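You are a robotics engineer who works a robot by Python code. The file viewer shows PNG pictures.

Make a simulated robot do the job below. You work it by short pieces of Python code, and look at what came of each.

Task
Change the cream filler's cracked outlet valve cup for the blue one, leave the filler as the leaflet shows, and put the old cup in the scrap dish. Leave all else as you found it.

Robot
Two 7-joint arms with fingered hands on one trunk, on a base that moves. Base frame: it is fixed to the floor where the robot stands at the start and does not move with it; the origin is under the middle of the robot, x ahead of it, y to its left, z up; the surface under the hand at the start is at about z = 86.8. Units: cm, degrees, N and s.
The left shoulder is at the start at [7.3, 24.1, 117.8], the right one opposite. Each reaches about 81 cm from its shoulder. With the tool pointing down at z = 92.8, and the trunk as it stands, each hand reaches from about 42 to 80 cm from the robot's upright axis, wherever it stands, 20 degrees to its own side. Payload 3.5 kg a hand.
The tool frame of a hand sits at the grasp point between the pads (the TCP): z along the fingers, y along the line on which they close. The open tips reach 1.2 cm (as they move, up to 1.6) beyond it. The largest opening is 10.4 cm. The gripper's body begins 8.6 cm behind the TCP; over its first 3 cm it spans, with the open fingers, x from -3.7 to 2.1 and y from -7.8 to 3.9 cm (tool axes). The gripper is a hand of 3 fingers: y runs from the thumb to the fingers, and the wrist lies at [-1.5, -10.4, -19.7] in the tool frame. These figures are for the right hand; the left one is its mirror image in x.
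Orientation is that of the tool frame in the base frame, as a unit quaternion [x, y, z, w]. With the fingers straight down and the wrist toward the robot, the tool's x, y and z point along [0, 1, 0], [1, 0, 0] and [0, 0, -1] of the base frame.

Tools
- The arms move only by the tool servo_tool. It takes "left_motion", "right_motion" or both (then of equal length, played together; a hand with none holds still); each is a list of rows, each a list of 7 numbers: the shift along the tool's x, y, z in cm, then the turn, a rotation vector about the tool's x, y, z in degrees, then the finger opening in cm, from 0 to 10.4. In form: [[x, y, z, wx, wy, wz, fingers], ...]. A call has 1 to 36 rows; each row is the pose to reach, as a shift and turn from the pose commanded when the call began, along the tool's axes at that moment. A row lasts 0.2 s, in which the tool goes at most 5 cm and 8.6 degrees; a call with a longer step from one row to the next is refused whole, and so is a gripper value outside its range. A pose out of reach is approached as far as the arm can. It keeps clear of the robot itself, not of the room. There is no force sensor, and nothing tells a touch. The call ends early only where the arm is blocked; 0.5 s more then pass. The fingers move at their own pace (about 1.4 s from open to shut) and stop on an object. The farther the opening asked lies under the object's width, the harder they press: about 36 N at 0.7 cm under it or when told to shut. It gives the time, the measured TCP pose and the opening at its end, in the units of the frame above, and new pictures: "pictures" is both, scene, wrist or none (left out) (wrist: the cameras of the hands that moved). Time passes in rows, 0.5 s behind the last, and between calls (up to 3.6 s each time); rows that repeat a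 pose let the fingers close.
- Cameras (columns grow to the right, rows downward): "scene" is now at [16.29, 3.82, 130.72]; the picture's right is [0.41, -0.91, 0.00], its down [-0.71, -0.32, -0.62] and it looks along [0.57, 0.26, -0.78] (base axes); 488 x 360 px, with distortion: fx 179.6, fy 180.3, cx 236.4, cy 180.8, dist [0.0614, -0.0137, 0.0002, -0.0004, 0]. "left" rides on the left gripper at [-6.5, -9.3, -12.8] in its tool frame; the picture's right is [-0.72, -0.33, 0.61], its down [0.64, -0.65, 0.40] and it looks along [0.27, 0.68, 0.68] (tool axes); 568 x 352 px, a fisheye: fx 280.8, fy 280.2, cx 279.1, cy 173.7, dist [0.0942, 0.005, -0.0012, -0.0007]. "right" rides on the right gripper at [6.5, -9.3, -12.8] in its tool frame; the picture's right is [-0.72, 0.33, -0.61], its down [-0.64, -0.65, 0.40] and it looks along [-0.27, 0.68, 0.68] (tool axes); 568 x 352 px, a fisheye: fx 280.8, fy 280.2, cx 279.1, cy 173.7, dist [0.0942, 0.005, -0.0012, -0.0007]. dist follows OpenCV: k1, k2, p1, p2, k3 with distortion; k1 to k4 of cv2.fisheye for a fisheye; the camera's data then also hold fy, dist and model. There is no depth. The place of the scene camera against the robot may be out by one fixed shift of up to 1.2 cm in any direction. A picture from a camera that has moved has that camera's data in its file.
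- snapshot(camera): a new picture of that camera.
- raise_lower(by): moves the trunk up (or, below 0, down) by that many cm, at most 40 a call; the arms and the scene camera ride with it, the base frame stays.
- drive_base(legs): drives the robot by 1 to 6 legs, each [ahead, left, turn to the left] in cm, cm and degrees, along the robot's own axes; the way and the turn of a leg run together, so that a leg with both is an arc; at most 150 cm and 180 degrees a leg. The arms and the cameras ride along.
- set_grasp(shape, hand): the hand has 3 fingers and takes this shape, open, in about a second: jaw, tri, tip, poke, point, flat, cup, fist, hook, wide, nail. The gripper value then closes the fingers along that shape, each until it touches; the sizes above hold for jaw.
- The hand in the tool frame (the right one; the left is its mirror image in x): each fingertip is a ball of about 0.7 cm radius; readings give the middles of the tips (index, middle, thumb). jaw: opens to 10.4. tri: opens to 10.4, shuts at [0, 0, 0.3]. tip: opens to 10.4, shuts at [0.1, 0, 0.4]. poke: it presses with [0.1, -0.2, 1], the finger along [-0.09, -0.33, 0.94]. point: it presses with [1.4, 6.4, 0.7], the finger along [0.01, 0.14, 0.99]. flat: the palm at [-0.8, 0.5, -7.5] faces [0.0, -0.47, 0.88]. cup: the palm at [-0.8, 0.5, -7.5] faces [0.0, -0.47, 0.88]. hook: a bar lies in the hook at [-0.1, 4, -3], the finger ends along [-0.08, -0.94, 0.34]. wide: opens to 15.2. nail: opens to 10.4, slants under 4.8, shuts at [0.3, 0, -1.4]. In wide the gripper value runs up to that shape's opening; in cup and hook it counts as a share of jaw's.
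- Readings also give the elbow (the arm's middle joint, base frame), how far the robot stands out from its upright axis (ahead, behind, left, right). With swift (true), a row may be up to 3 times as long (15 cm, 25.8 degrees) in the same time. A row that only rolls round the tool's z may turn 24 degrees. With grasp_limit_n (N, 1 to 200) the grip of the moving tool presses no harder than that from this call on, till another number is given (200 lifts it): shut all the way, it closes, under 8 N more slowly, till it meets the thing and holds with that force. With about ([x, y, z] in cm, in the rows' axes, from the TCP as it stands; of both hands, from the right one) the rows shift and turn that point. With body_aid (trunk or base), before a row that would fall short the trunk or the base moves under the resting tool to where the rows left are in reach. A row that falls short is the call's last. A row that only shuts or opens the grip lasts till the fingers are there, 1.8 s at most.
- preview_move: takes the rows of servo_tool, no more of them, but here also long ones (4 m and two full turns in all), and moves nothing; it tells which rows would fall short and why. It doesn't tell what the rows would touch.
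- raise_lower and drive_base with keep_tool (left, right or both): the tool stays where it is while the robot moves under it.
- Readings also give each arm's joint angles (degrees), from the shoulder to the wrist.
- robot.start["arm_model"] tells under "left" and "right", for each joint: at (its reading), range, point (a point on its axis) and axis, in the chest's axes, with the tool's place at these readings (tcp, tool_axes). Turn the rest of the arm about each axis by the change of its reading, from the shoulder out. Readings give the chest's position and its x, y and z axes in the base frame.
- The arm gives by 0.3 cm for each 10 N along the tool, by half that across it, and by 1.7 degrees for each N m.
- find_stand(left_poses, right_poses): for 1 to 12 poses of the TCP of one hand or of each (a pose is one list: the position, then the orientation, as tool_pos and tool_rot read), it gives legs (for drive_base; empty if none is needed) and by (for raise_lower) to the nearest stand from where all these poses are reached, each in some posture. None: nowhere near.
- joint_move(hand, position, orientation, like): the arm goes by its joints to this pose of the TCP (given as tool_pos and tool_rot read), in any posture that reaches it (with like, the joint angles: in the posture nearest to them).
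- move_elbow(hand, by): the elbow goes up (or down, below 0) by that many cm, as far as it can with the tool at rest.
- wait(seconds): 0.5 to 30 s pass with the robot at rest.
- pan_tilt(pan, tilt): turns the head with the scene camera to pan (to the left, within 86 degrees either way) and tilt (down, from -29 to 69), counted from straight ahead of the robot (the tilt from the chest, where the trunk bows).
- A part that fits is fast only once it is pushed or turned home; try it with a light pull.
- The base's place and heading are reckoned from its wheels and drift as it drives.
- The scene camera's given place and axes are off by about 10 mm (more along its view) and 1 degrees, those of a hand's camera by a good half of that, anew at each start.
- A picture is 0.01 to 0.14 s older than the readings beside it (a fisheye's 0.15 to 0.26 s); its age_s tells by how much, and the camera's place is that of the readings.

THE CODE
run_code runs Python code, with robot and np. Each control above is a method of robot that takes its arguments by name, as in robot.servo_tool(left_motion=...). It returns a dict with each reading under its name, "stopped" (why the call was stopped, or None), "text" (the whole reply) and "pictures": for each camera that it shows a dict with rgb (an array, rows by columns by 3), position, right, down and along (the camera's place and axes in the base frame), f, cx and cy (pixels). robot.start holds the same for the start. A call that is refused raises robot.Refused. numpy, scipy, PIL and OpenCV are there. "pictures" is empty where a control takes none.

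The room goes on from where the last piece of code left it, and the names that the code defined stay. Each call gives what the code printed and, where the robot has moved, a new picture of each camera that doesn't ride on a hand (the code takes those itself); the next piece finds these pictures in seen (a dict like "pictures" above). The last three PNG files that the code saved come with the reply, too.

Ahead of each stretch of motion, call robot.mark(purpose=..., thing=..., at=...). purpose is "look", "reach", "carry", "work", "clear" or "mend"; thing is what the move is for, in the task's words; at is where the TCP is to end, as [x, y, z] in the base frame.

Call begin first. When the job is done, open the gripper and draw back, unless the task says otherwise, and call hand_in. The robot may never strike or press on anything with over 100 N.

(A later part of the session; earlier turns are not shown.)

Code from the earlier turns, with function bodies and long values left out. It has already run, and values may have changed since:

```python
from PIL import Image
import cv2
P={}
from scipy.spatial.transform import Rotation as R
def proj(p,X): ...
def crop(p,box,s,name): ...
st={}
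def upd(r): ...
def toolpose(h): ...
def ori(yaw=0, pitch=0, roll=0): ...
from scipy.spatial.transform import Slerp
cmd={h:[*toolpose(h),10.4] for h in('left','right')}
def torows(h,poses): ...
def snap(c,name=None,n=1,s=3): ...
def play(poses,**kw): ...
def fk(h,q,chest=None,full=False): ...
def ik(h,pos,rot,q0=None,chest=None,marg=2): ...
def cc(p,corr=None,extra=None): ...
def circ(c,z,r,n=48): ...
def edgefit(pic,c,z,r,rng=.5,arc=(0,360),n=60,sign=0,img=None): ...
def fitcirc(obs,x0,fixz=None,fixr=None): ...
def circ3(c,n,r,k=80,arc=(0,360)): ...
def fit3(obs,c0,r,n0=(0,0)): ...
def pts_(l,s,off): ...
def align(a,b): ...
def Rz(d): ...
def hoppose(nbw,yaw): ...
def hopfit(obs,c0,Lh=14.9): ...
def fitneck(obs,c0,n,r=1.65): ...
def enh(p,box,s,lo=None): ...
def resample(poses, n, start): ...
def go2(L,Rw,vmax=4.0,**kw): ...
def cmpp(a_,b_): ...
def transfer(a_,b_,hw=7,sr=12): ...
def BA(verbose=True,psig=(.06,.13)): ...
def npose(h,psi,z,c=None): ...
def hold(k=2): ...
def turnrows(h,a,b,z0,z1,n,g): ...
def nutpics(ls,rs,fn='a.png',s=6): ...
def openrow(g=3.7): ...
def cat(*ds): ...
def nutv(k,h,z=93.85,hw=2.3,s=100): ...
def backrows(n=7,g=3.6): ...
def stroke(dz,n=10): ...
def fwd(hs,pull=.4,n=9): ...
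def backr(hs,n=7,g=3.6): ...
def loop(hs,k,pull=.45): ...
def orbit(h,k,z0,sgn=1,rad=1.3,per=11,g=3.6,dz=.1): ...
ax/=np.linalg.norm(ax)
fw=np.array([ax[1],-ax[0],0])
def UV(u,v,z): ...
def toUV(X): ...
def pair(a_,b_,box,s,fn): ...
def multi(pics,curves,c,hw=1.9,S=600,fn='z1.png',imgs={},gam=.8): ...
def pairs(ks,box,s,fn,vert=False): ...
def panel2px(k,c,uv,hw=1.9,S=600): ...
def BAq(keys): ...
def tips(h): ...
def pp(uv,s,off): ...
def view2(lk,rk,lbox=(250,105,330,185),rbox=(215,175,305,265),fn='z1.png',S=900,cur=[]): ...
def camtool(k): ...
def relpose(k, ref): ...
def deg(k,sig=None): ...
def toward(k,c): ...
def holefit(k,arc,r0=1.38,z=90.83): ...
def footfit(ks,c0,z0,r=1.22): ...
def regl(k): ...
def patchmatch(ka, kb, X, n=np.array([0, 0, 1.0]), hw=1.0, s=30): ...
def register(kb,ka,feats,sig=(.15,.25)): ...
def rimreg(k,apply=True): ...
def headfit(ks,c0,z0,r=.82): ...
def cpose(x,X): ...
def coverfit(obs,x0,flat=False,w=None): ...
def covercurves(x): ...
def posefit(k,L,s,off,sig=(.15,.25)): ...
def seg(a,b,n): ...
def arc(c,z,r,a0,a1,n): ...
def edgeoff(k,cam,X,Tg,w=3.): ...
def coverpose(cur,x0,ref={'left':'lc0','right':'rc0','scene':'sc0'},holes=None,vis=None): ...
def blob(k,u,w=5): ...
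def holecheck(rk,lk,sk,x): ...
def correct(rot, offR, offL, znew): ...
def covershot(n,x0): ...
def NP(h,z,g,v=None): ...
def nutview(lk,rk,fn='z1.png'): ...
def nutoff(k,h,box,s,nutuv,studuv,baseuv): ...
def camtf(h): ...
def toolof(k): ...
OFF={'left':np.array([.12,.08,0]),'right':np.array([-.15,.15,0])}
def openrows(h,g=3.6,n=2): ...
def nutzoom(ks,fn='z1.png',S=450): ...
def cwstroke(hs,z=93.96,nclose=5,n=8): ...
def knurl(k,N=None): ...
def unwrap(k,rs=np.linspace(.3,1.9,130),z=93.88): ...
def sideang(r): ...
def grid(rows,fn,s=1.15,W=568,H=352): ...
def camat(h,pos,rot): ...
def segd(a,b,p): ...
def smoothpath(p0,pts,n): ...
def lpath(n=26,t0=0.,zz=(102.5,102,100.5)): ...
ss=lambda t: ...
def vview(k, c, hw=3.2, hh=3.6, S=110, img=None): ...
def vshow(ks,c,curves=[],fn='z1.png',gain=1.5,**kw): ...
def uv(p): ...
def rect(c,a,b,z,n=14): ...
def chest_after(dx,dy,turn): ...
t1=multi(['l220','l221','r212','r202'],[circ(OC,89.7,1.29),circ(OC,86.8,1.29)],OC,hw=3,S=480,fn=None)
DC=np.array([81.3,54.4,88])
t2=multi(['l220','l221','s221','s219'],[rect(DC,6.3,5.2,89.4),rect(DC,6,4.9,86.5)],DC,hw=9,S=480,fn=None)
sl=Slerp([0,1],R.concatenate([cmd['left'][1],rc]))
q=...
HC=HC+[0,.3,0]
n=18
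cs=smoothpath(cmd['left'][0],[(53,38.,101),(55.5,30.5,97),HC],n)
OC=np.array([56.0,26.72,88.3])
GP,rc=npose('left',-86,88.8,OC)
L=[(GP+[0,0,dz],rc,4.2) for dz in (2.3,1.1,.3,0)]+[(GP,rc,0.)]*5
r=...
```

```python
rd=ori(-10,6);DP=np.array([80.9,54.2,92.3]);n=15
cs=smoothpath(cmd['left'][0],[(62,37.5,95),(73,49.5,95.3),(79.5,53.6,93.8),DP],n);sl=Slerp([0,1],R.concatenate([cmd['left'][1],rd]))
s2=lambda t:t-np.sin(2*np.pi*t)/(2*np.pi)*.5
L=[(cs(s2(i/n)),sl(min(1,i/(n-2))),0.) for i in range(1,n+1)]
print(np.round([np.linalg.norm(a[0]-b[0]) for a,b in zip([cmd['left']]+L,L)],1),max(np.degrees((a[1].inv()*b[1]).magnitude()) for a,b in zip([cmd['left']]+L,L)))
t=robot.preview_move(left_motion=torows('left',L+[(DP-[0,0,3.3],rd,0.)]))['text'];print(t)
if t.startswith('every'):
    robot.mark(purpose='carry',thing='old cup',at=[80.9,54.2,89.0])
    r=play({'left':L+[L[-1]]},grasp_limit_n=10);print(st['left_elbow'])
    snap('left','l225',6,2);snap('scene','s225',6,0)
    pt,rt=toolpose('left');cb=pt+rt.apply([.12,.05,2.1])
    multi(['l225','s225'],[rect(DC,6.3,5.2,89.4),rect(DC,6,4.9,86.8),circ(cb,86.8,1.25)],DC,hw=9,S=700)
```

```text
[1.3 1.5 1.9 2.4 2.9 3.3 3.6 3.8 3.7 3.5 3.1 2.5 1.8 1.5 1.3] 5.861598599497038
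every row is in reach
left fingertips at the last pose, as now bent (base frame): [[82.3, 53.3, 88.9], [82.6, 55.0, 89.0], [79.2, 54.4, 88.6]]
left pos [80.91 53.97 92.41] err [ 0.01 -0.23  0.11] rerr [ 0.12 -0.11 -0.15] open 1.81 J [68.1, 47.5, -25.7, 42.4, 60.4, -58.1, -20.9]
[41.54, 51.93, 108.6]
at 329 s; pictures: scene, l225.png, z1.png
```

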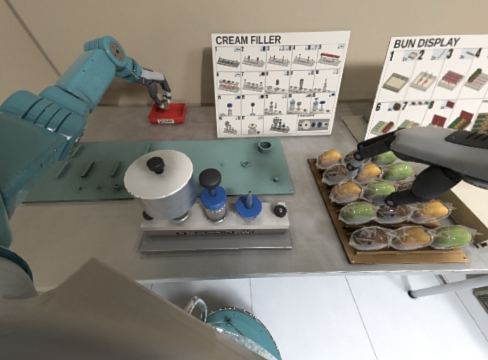

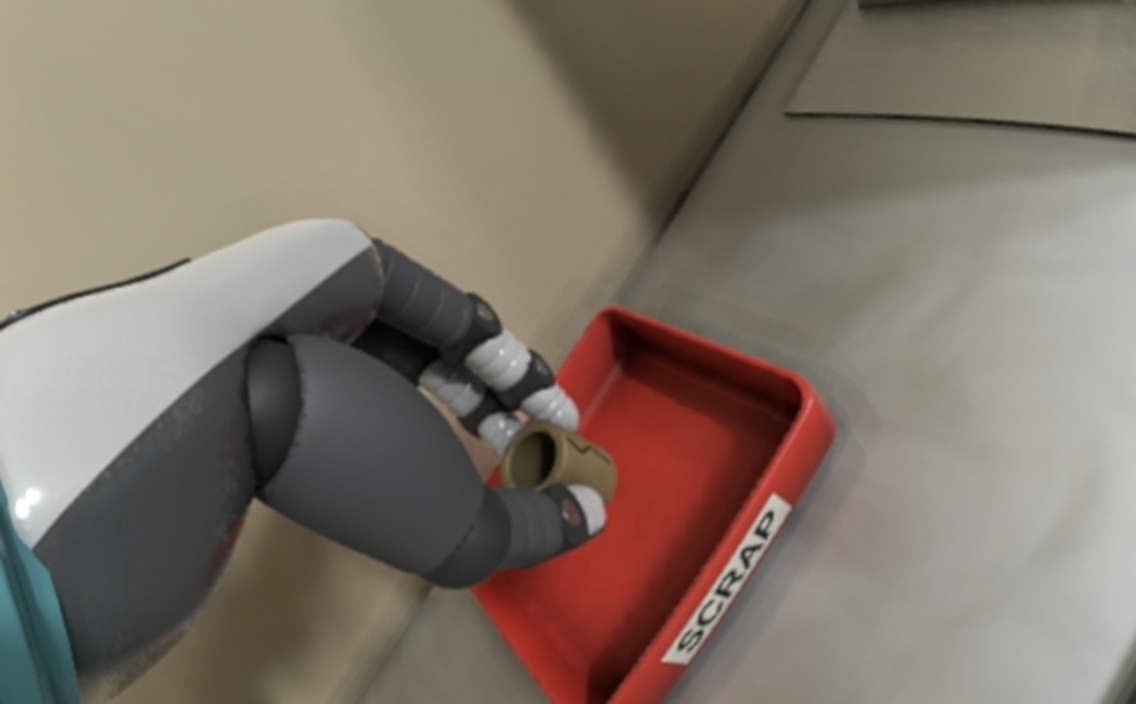

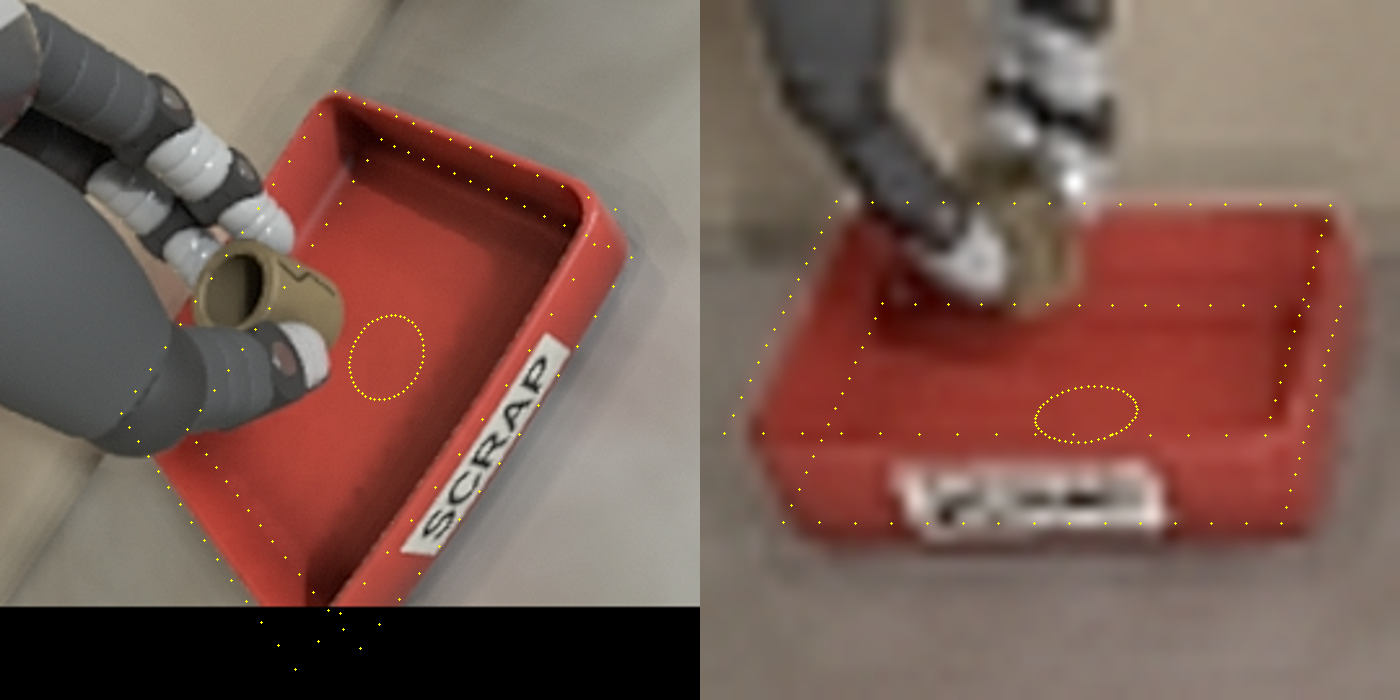

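```python
DQ=np.array([81.4,54.4,89.05])
robot.mark(purpose='carry',thing='old cup',at=DQ.tolist())
r=play({'left':[(DQ+d,rd,0.) for d in ([-.2,-.1,2.2],[0,0,1.2],[0,0,.55],[0,0,.2],[0,0,0],[0,0,0])]},grasp_limit_n=10);print(st['left_fingertips'])
snap('left','l226',6,0);pairs(['l225','l226'],(170,100,440,340),3.5,'z1.png')
```

```text
left pos [81.32 54.35 89.07] err [-0.08 -0.05  0.02] rerr [ 0.12 -0.11 -0.15] open 1.81 J [68.7, 44.3, -25.0, 33.8, 61.4, -53.5, -27.3]
[[-0.53, 1.63, 0.41], [1.16, 1.61, 0.25], [-0.01, -1.71, 0.27]]
at 331 s; pictures: scene, z1.png
```

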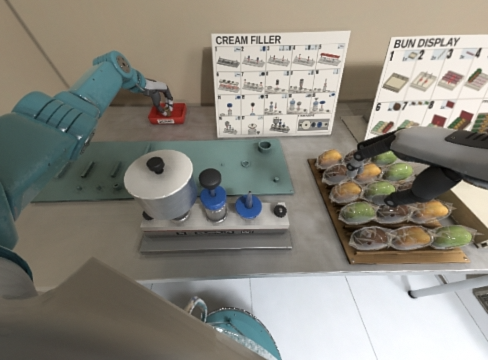

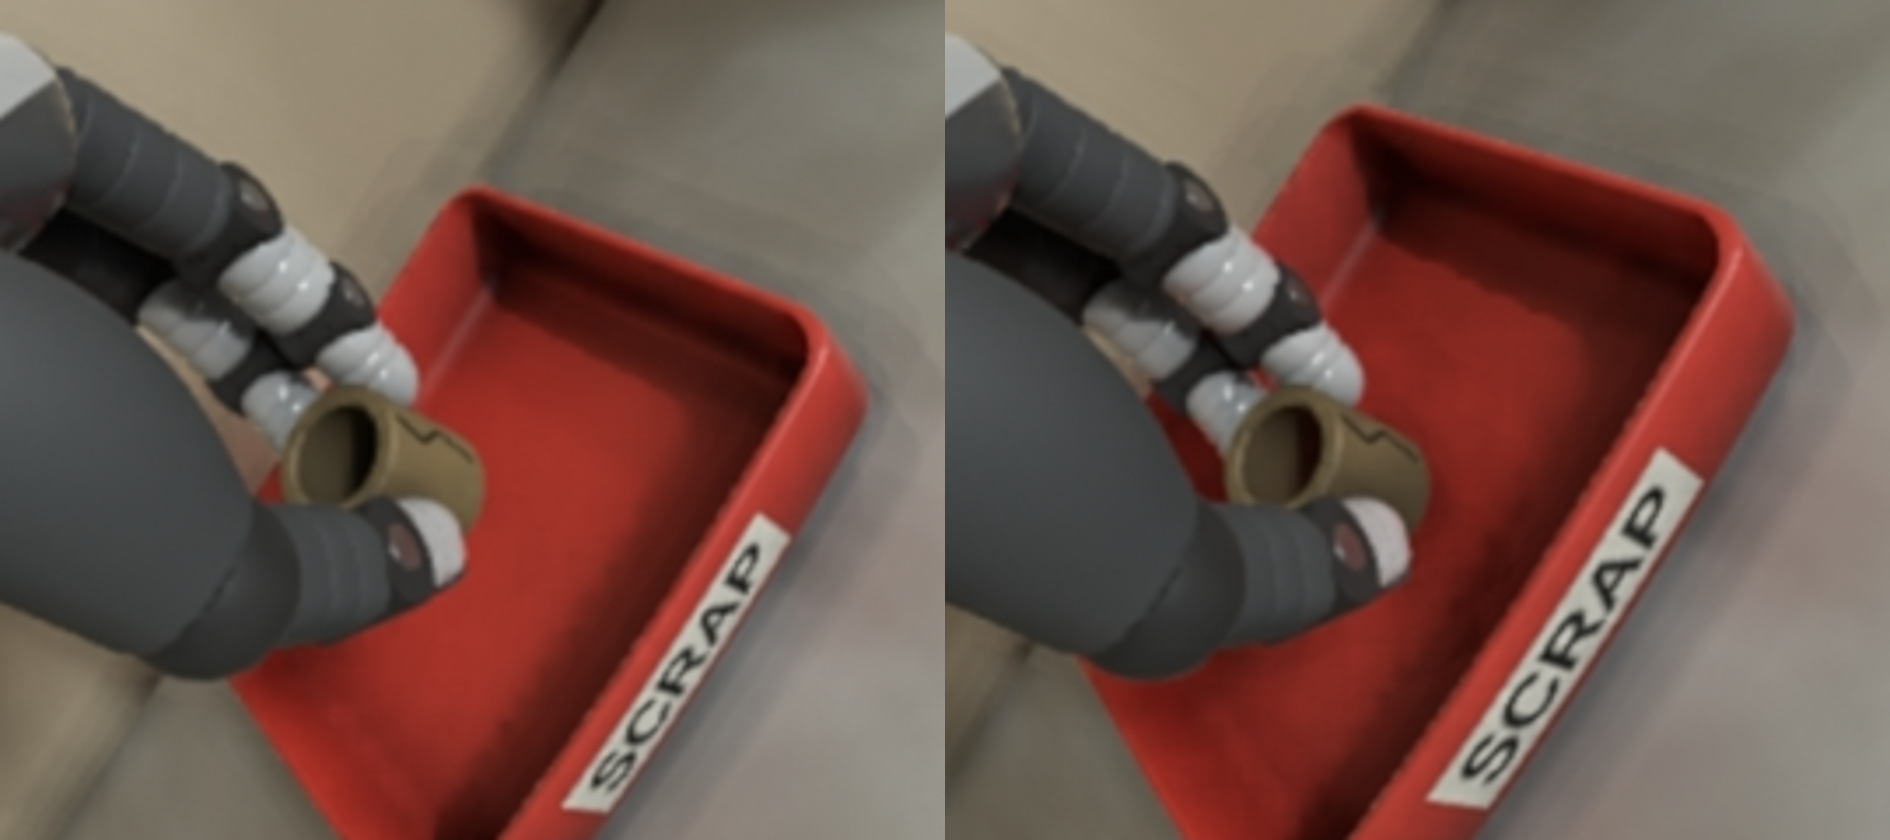

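```python
D2=DQ-[0,0,.22];END=np.array([66.,49.,101.])
robot.mark(purpose='carry',thing='old cup',at=D2.tolist())
r=play({'left':[(D2,rd,0.),(D2,rd,0.)]},grasp_limit_n=10);print(st['left_fingertips'])
robot.mark(purpose='clear',thing='old cup',at=END.tolist())
L=[(D2,rd,3.8)]*5+[(D2+d,rd,3.8) for d in ([0,0,.8],[0,0,2],[-.2,0,3.6],[-1,-.2,5.5])]
p0=L[-1][0];L+=[(p0+(END-p0)*np.array([t,t,t**.7]),rd,3.8+3*t) for t in (.15,.35,.58,.78,.92,1,1)]
t=robot.preview_move(left_motion=torows('left',L))['text'];print(t[:200])
if t.startswith('every'):
    r=play({'left':L},grasp_limit_n=10);print(st['left_elbow'],st['stands out'])
    snap('left','l227',6,2);snap('right','r227',8,2);snap('scene','s227',8,3)
```

```text
left pos [81.44 54.28 89.1 ] err [ 0.04 -0.12  0.27] rerr [ 0.12 -0.11 -0.15] open 1.81 J [68.6, 44.2, -25.0, 33.7, 61.4, -53.3, -27.3]
[[-0.53, 1.63, 0.41], [1.16, 1.61, 0.25], [-0.01, -1.71, 0.27]]
every row is in reach
left fingertips at the last pose, as now bent (base frame): [[67.4, 48.1, 100.9], [67.7, 49.8, 101.0], [64.3, 49.2, 100.6]]
left pos [ 66.04  48.84 101.21] err [ 0.04 -0.16  0.21] rerr [ 0.1  -0.27 -0.15] open 6.97 J [33.2, 81.8, -14.1, 104.4, 70.1, -61.5, 21.7]
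[29.09, 63.28, 114.11] [58.2, 24.0, 60.1, 54.0]
at 336 s; pictures: scene, l227.png, r227.png, s227.png
```

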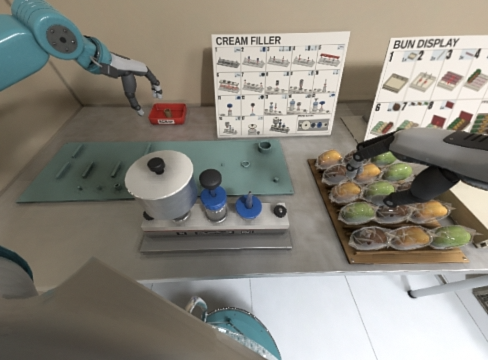

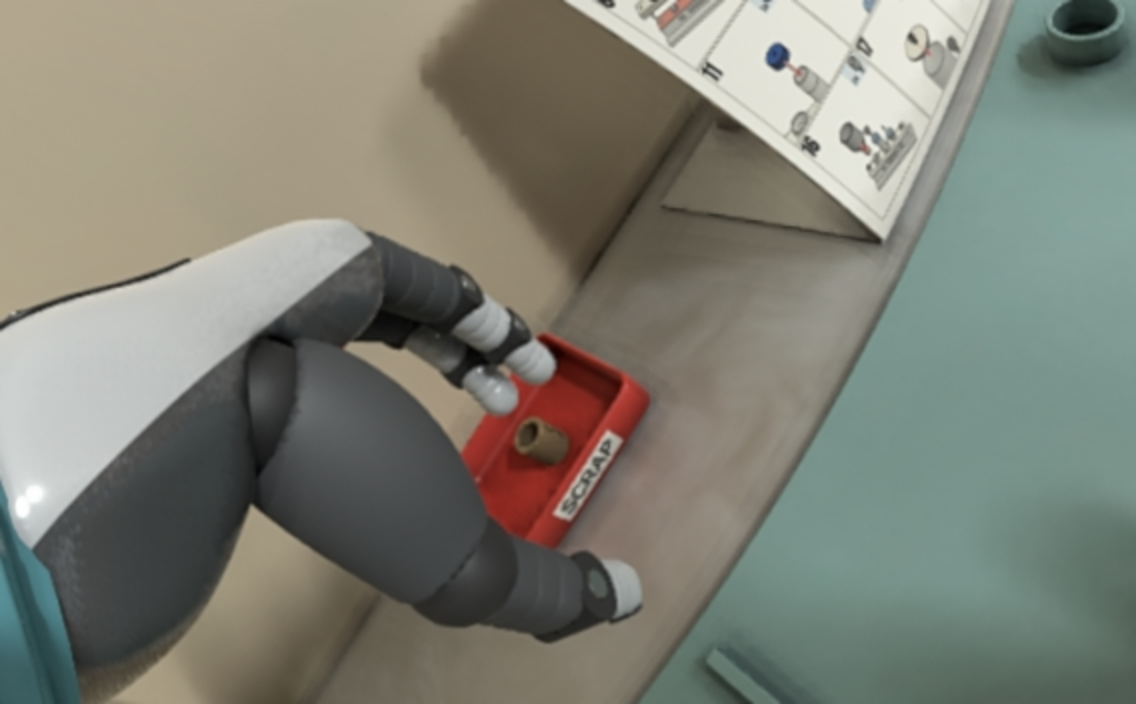

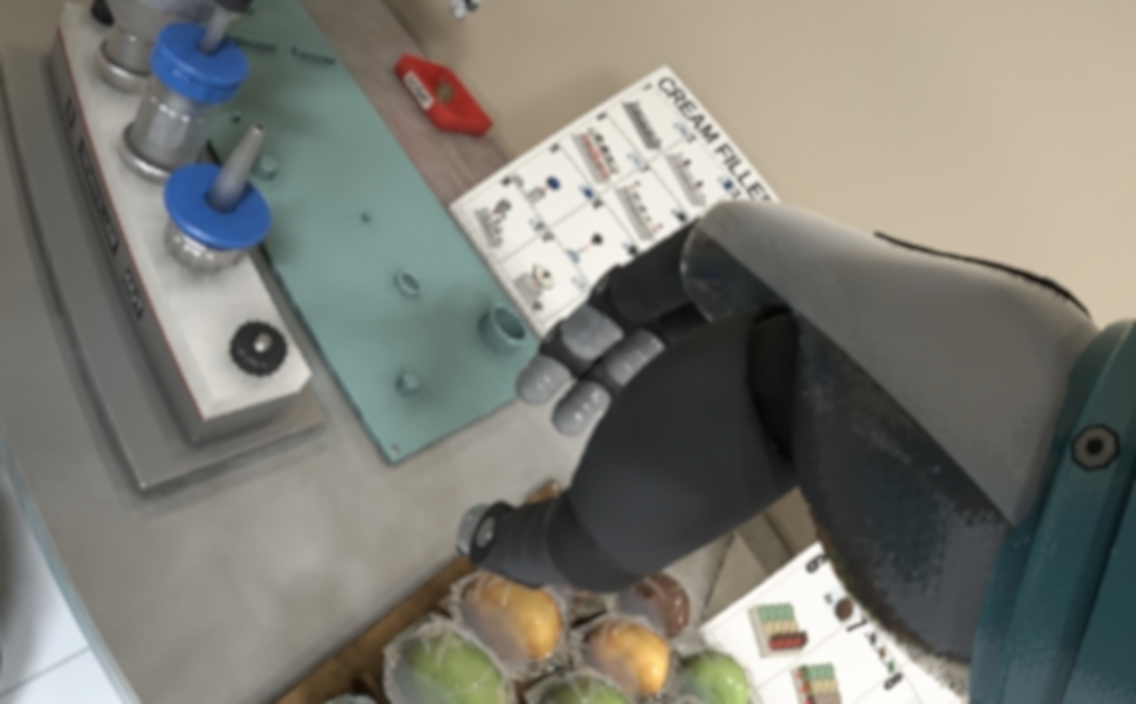

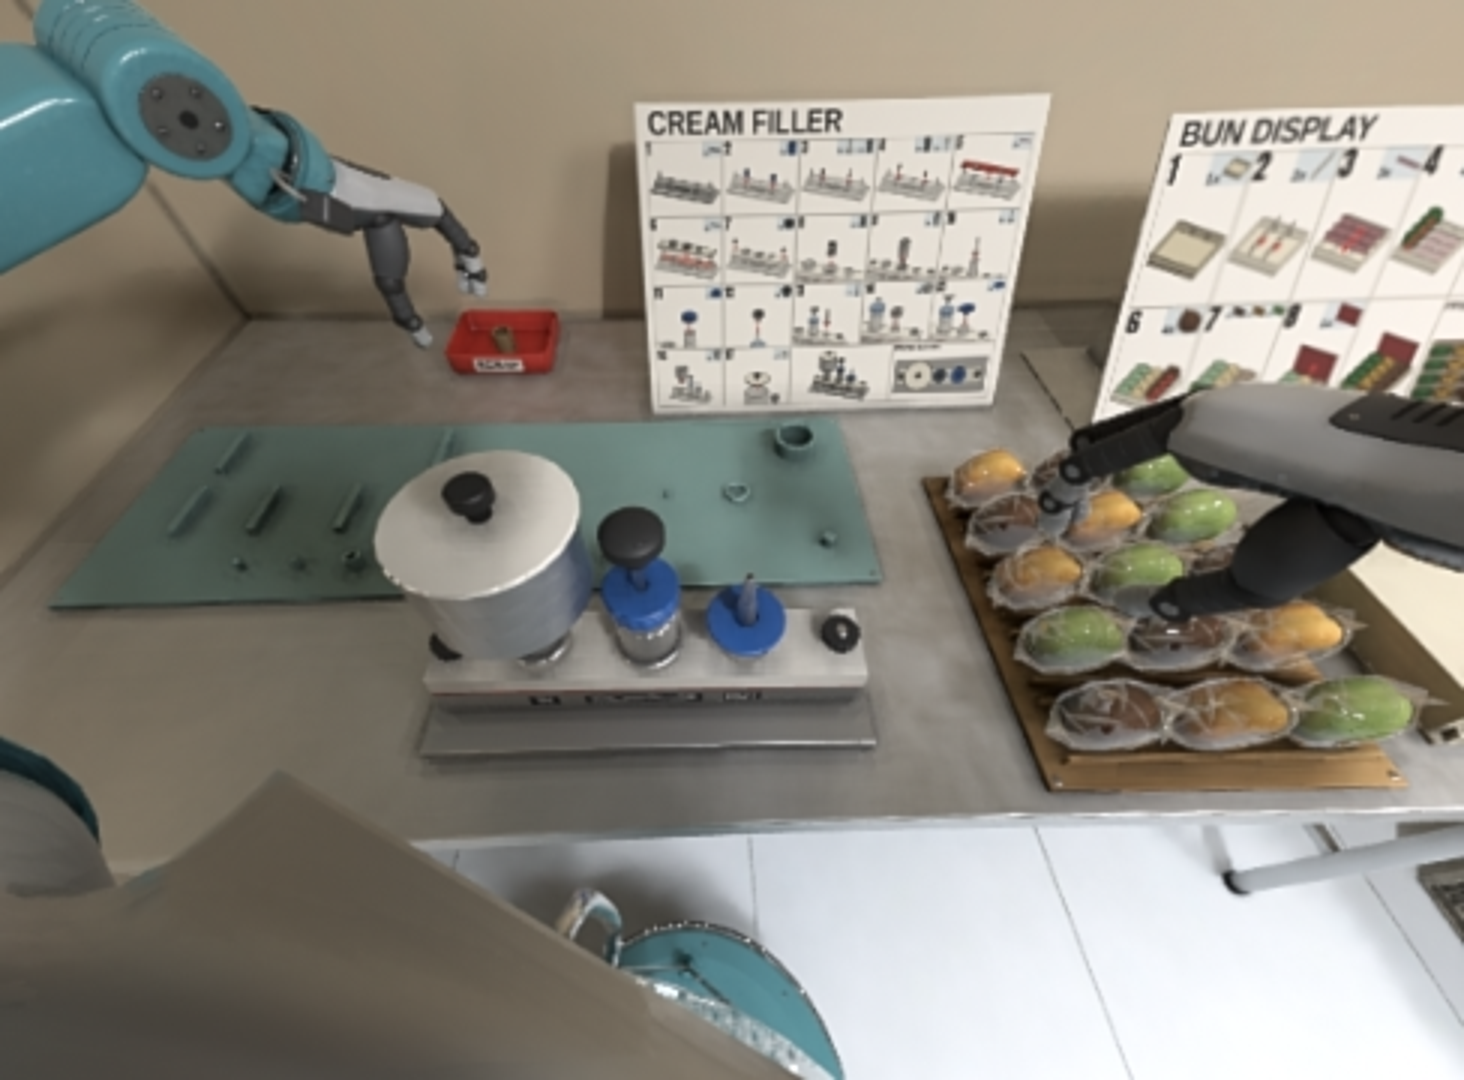

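```python
o=[]
for k in ('s1','s219'):
    t,to,d,rt=vview(k,[39.3,21.8,96],hw=19,hh=16,S=25);o.append(t)
Image.fromarray(np.hstack(o)).save('z1.png')
# table seen from above, start and now
def topmap(k,S=9):
    p=cc(k);us=np.arange(70,-45,-1/S);vs=np.arange(100,28,-1/S)
    X=us[None,:,None]*np.r_[ax[:2],0]+vs[:,None,None]*np.r_[fw[:2],0]+np.array([0,0,86.8])
    u=proj(p,X.reshape(-1,3)).reshape(len(vs),len(us),2).astype(np.float32);return cv2.remap(p['rgb'],u[...,0],u[...,1],cv2.INTER_CUBIC)
Image.fromarray(np.hstack([topmap('s1',8),topmap('s227',8)])).save('z2.png')
crop(P['l221'],(200,130,340,215),12,'z3.png')
```

```text
at 336 s; pictures: z1.png, z2.png, z3.png
```

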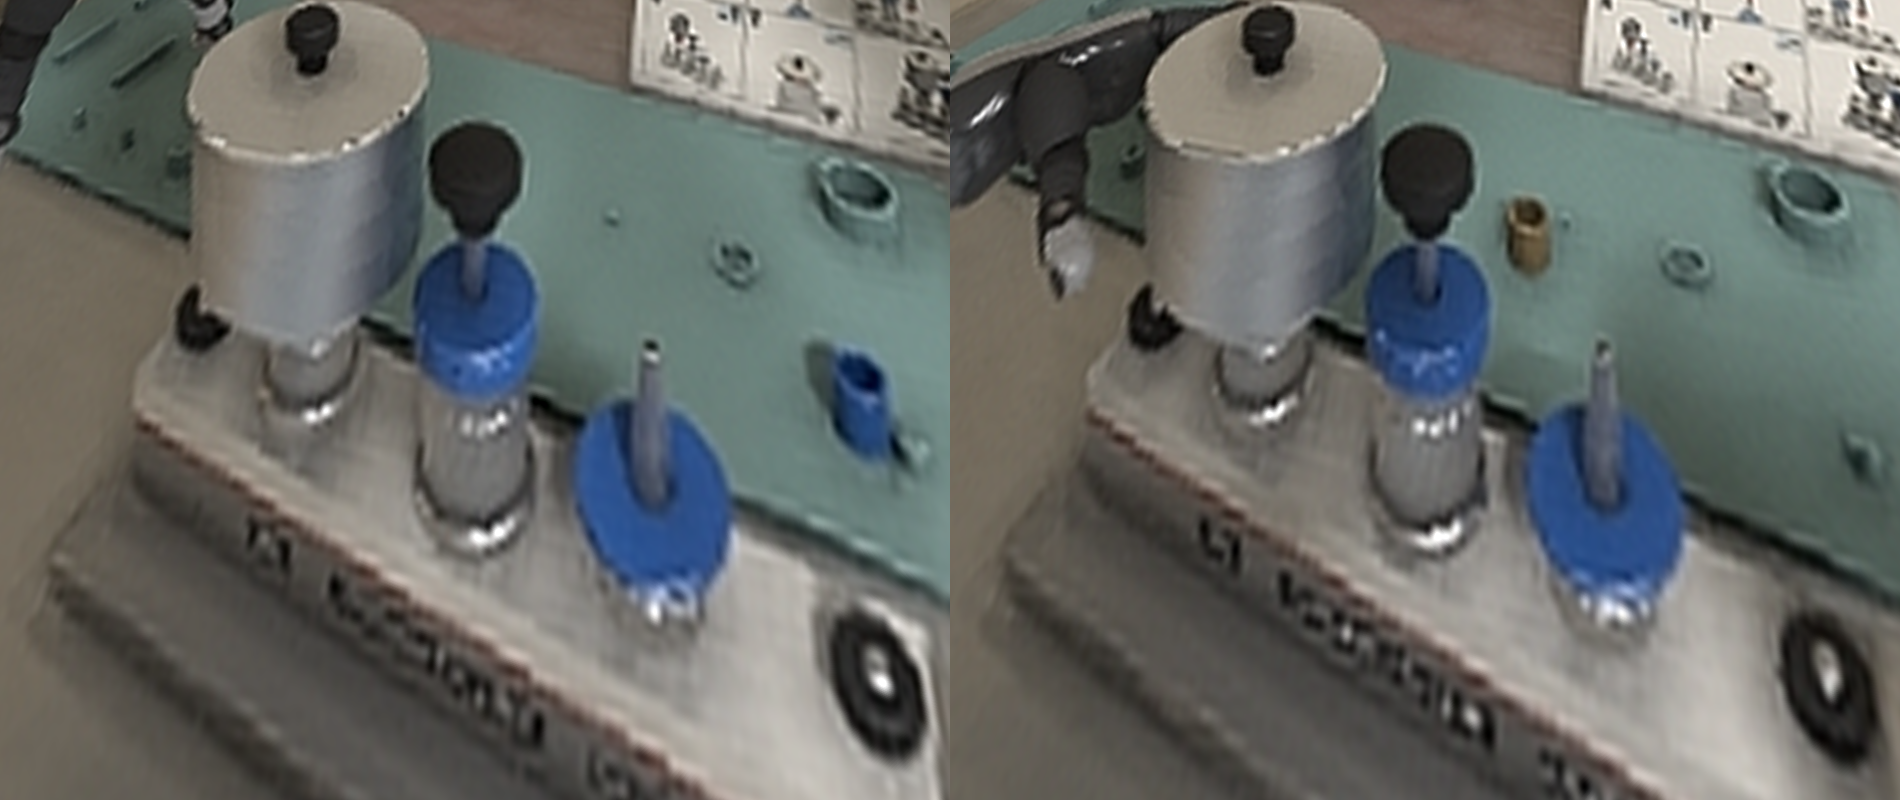

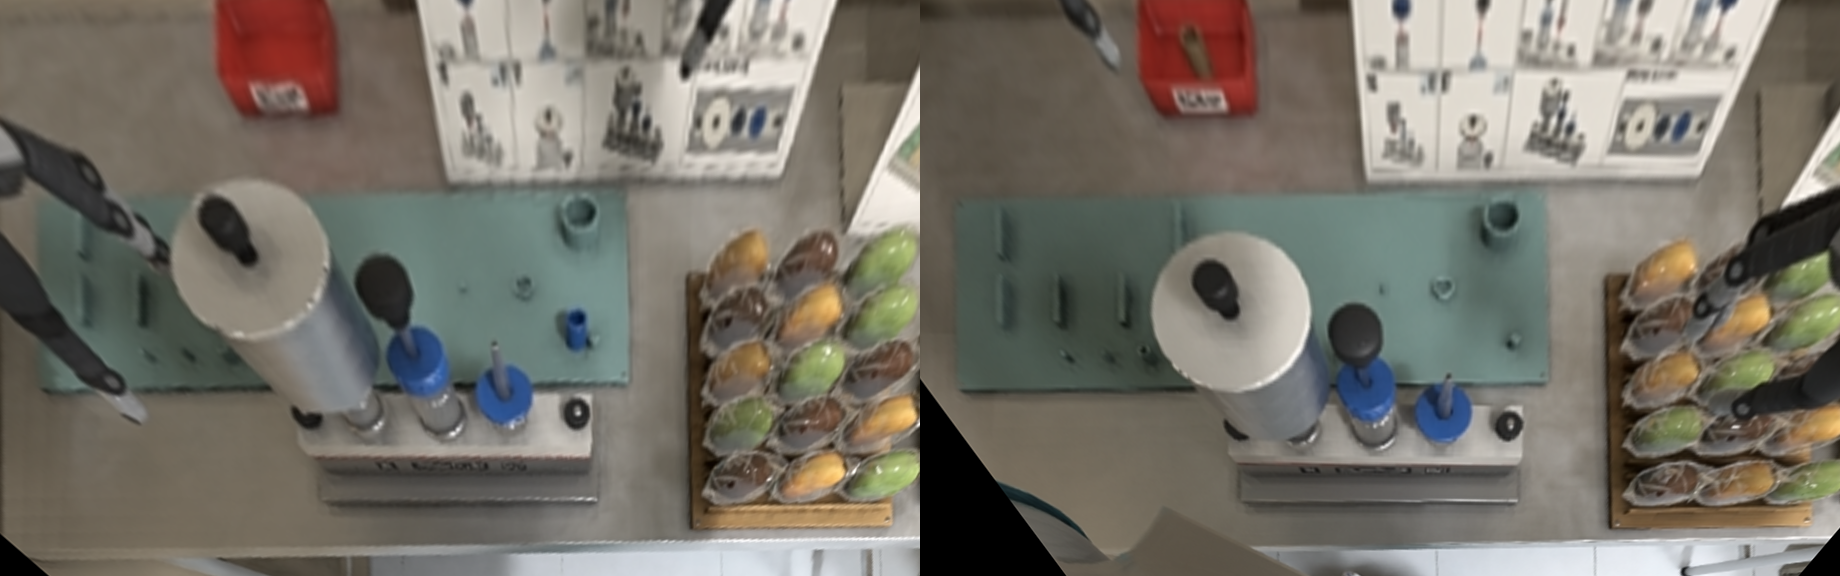

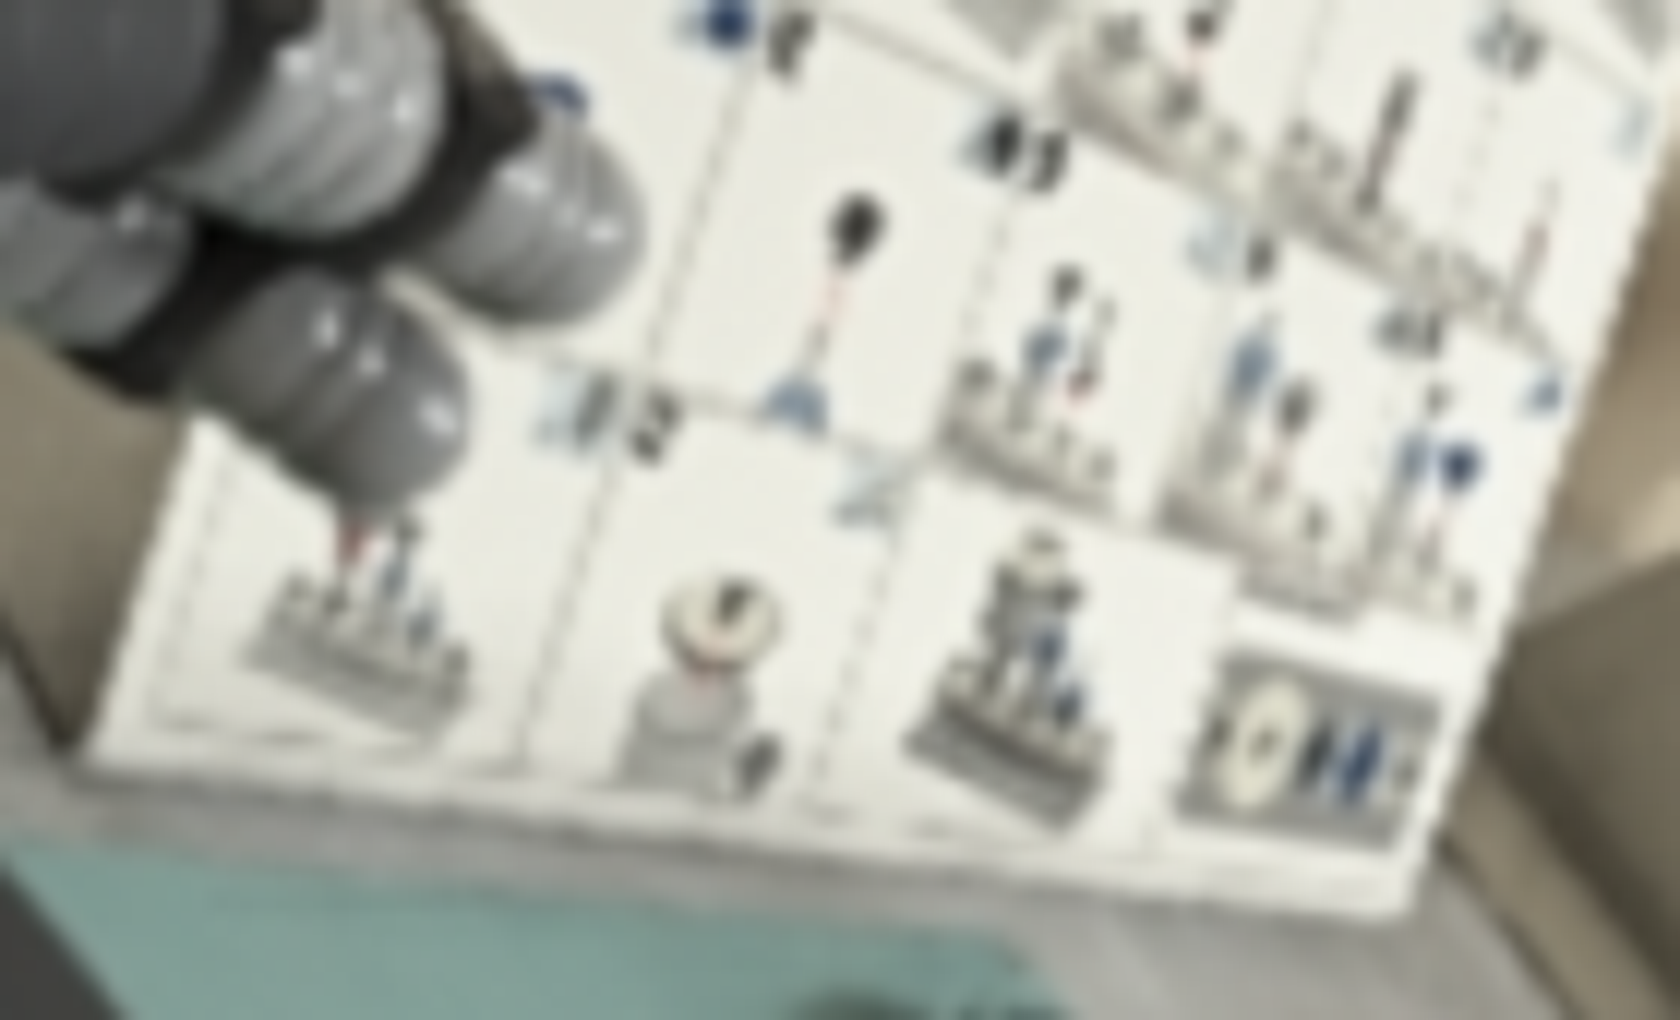

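Request:
hand_in()

```text
Handed in.
```

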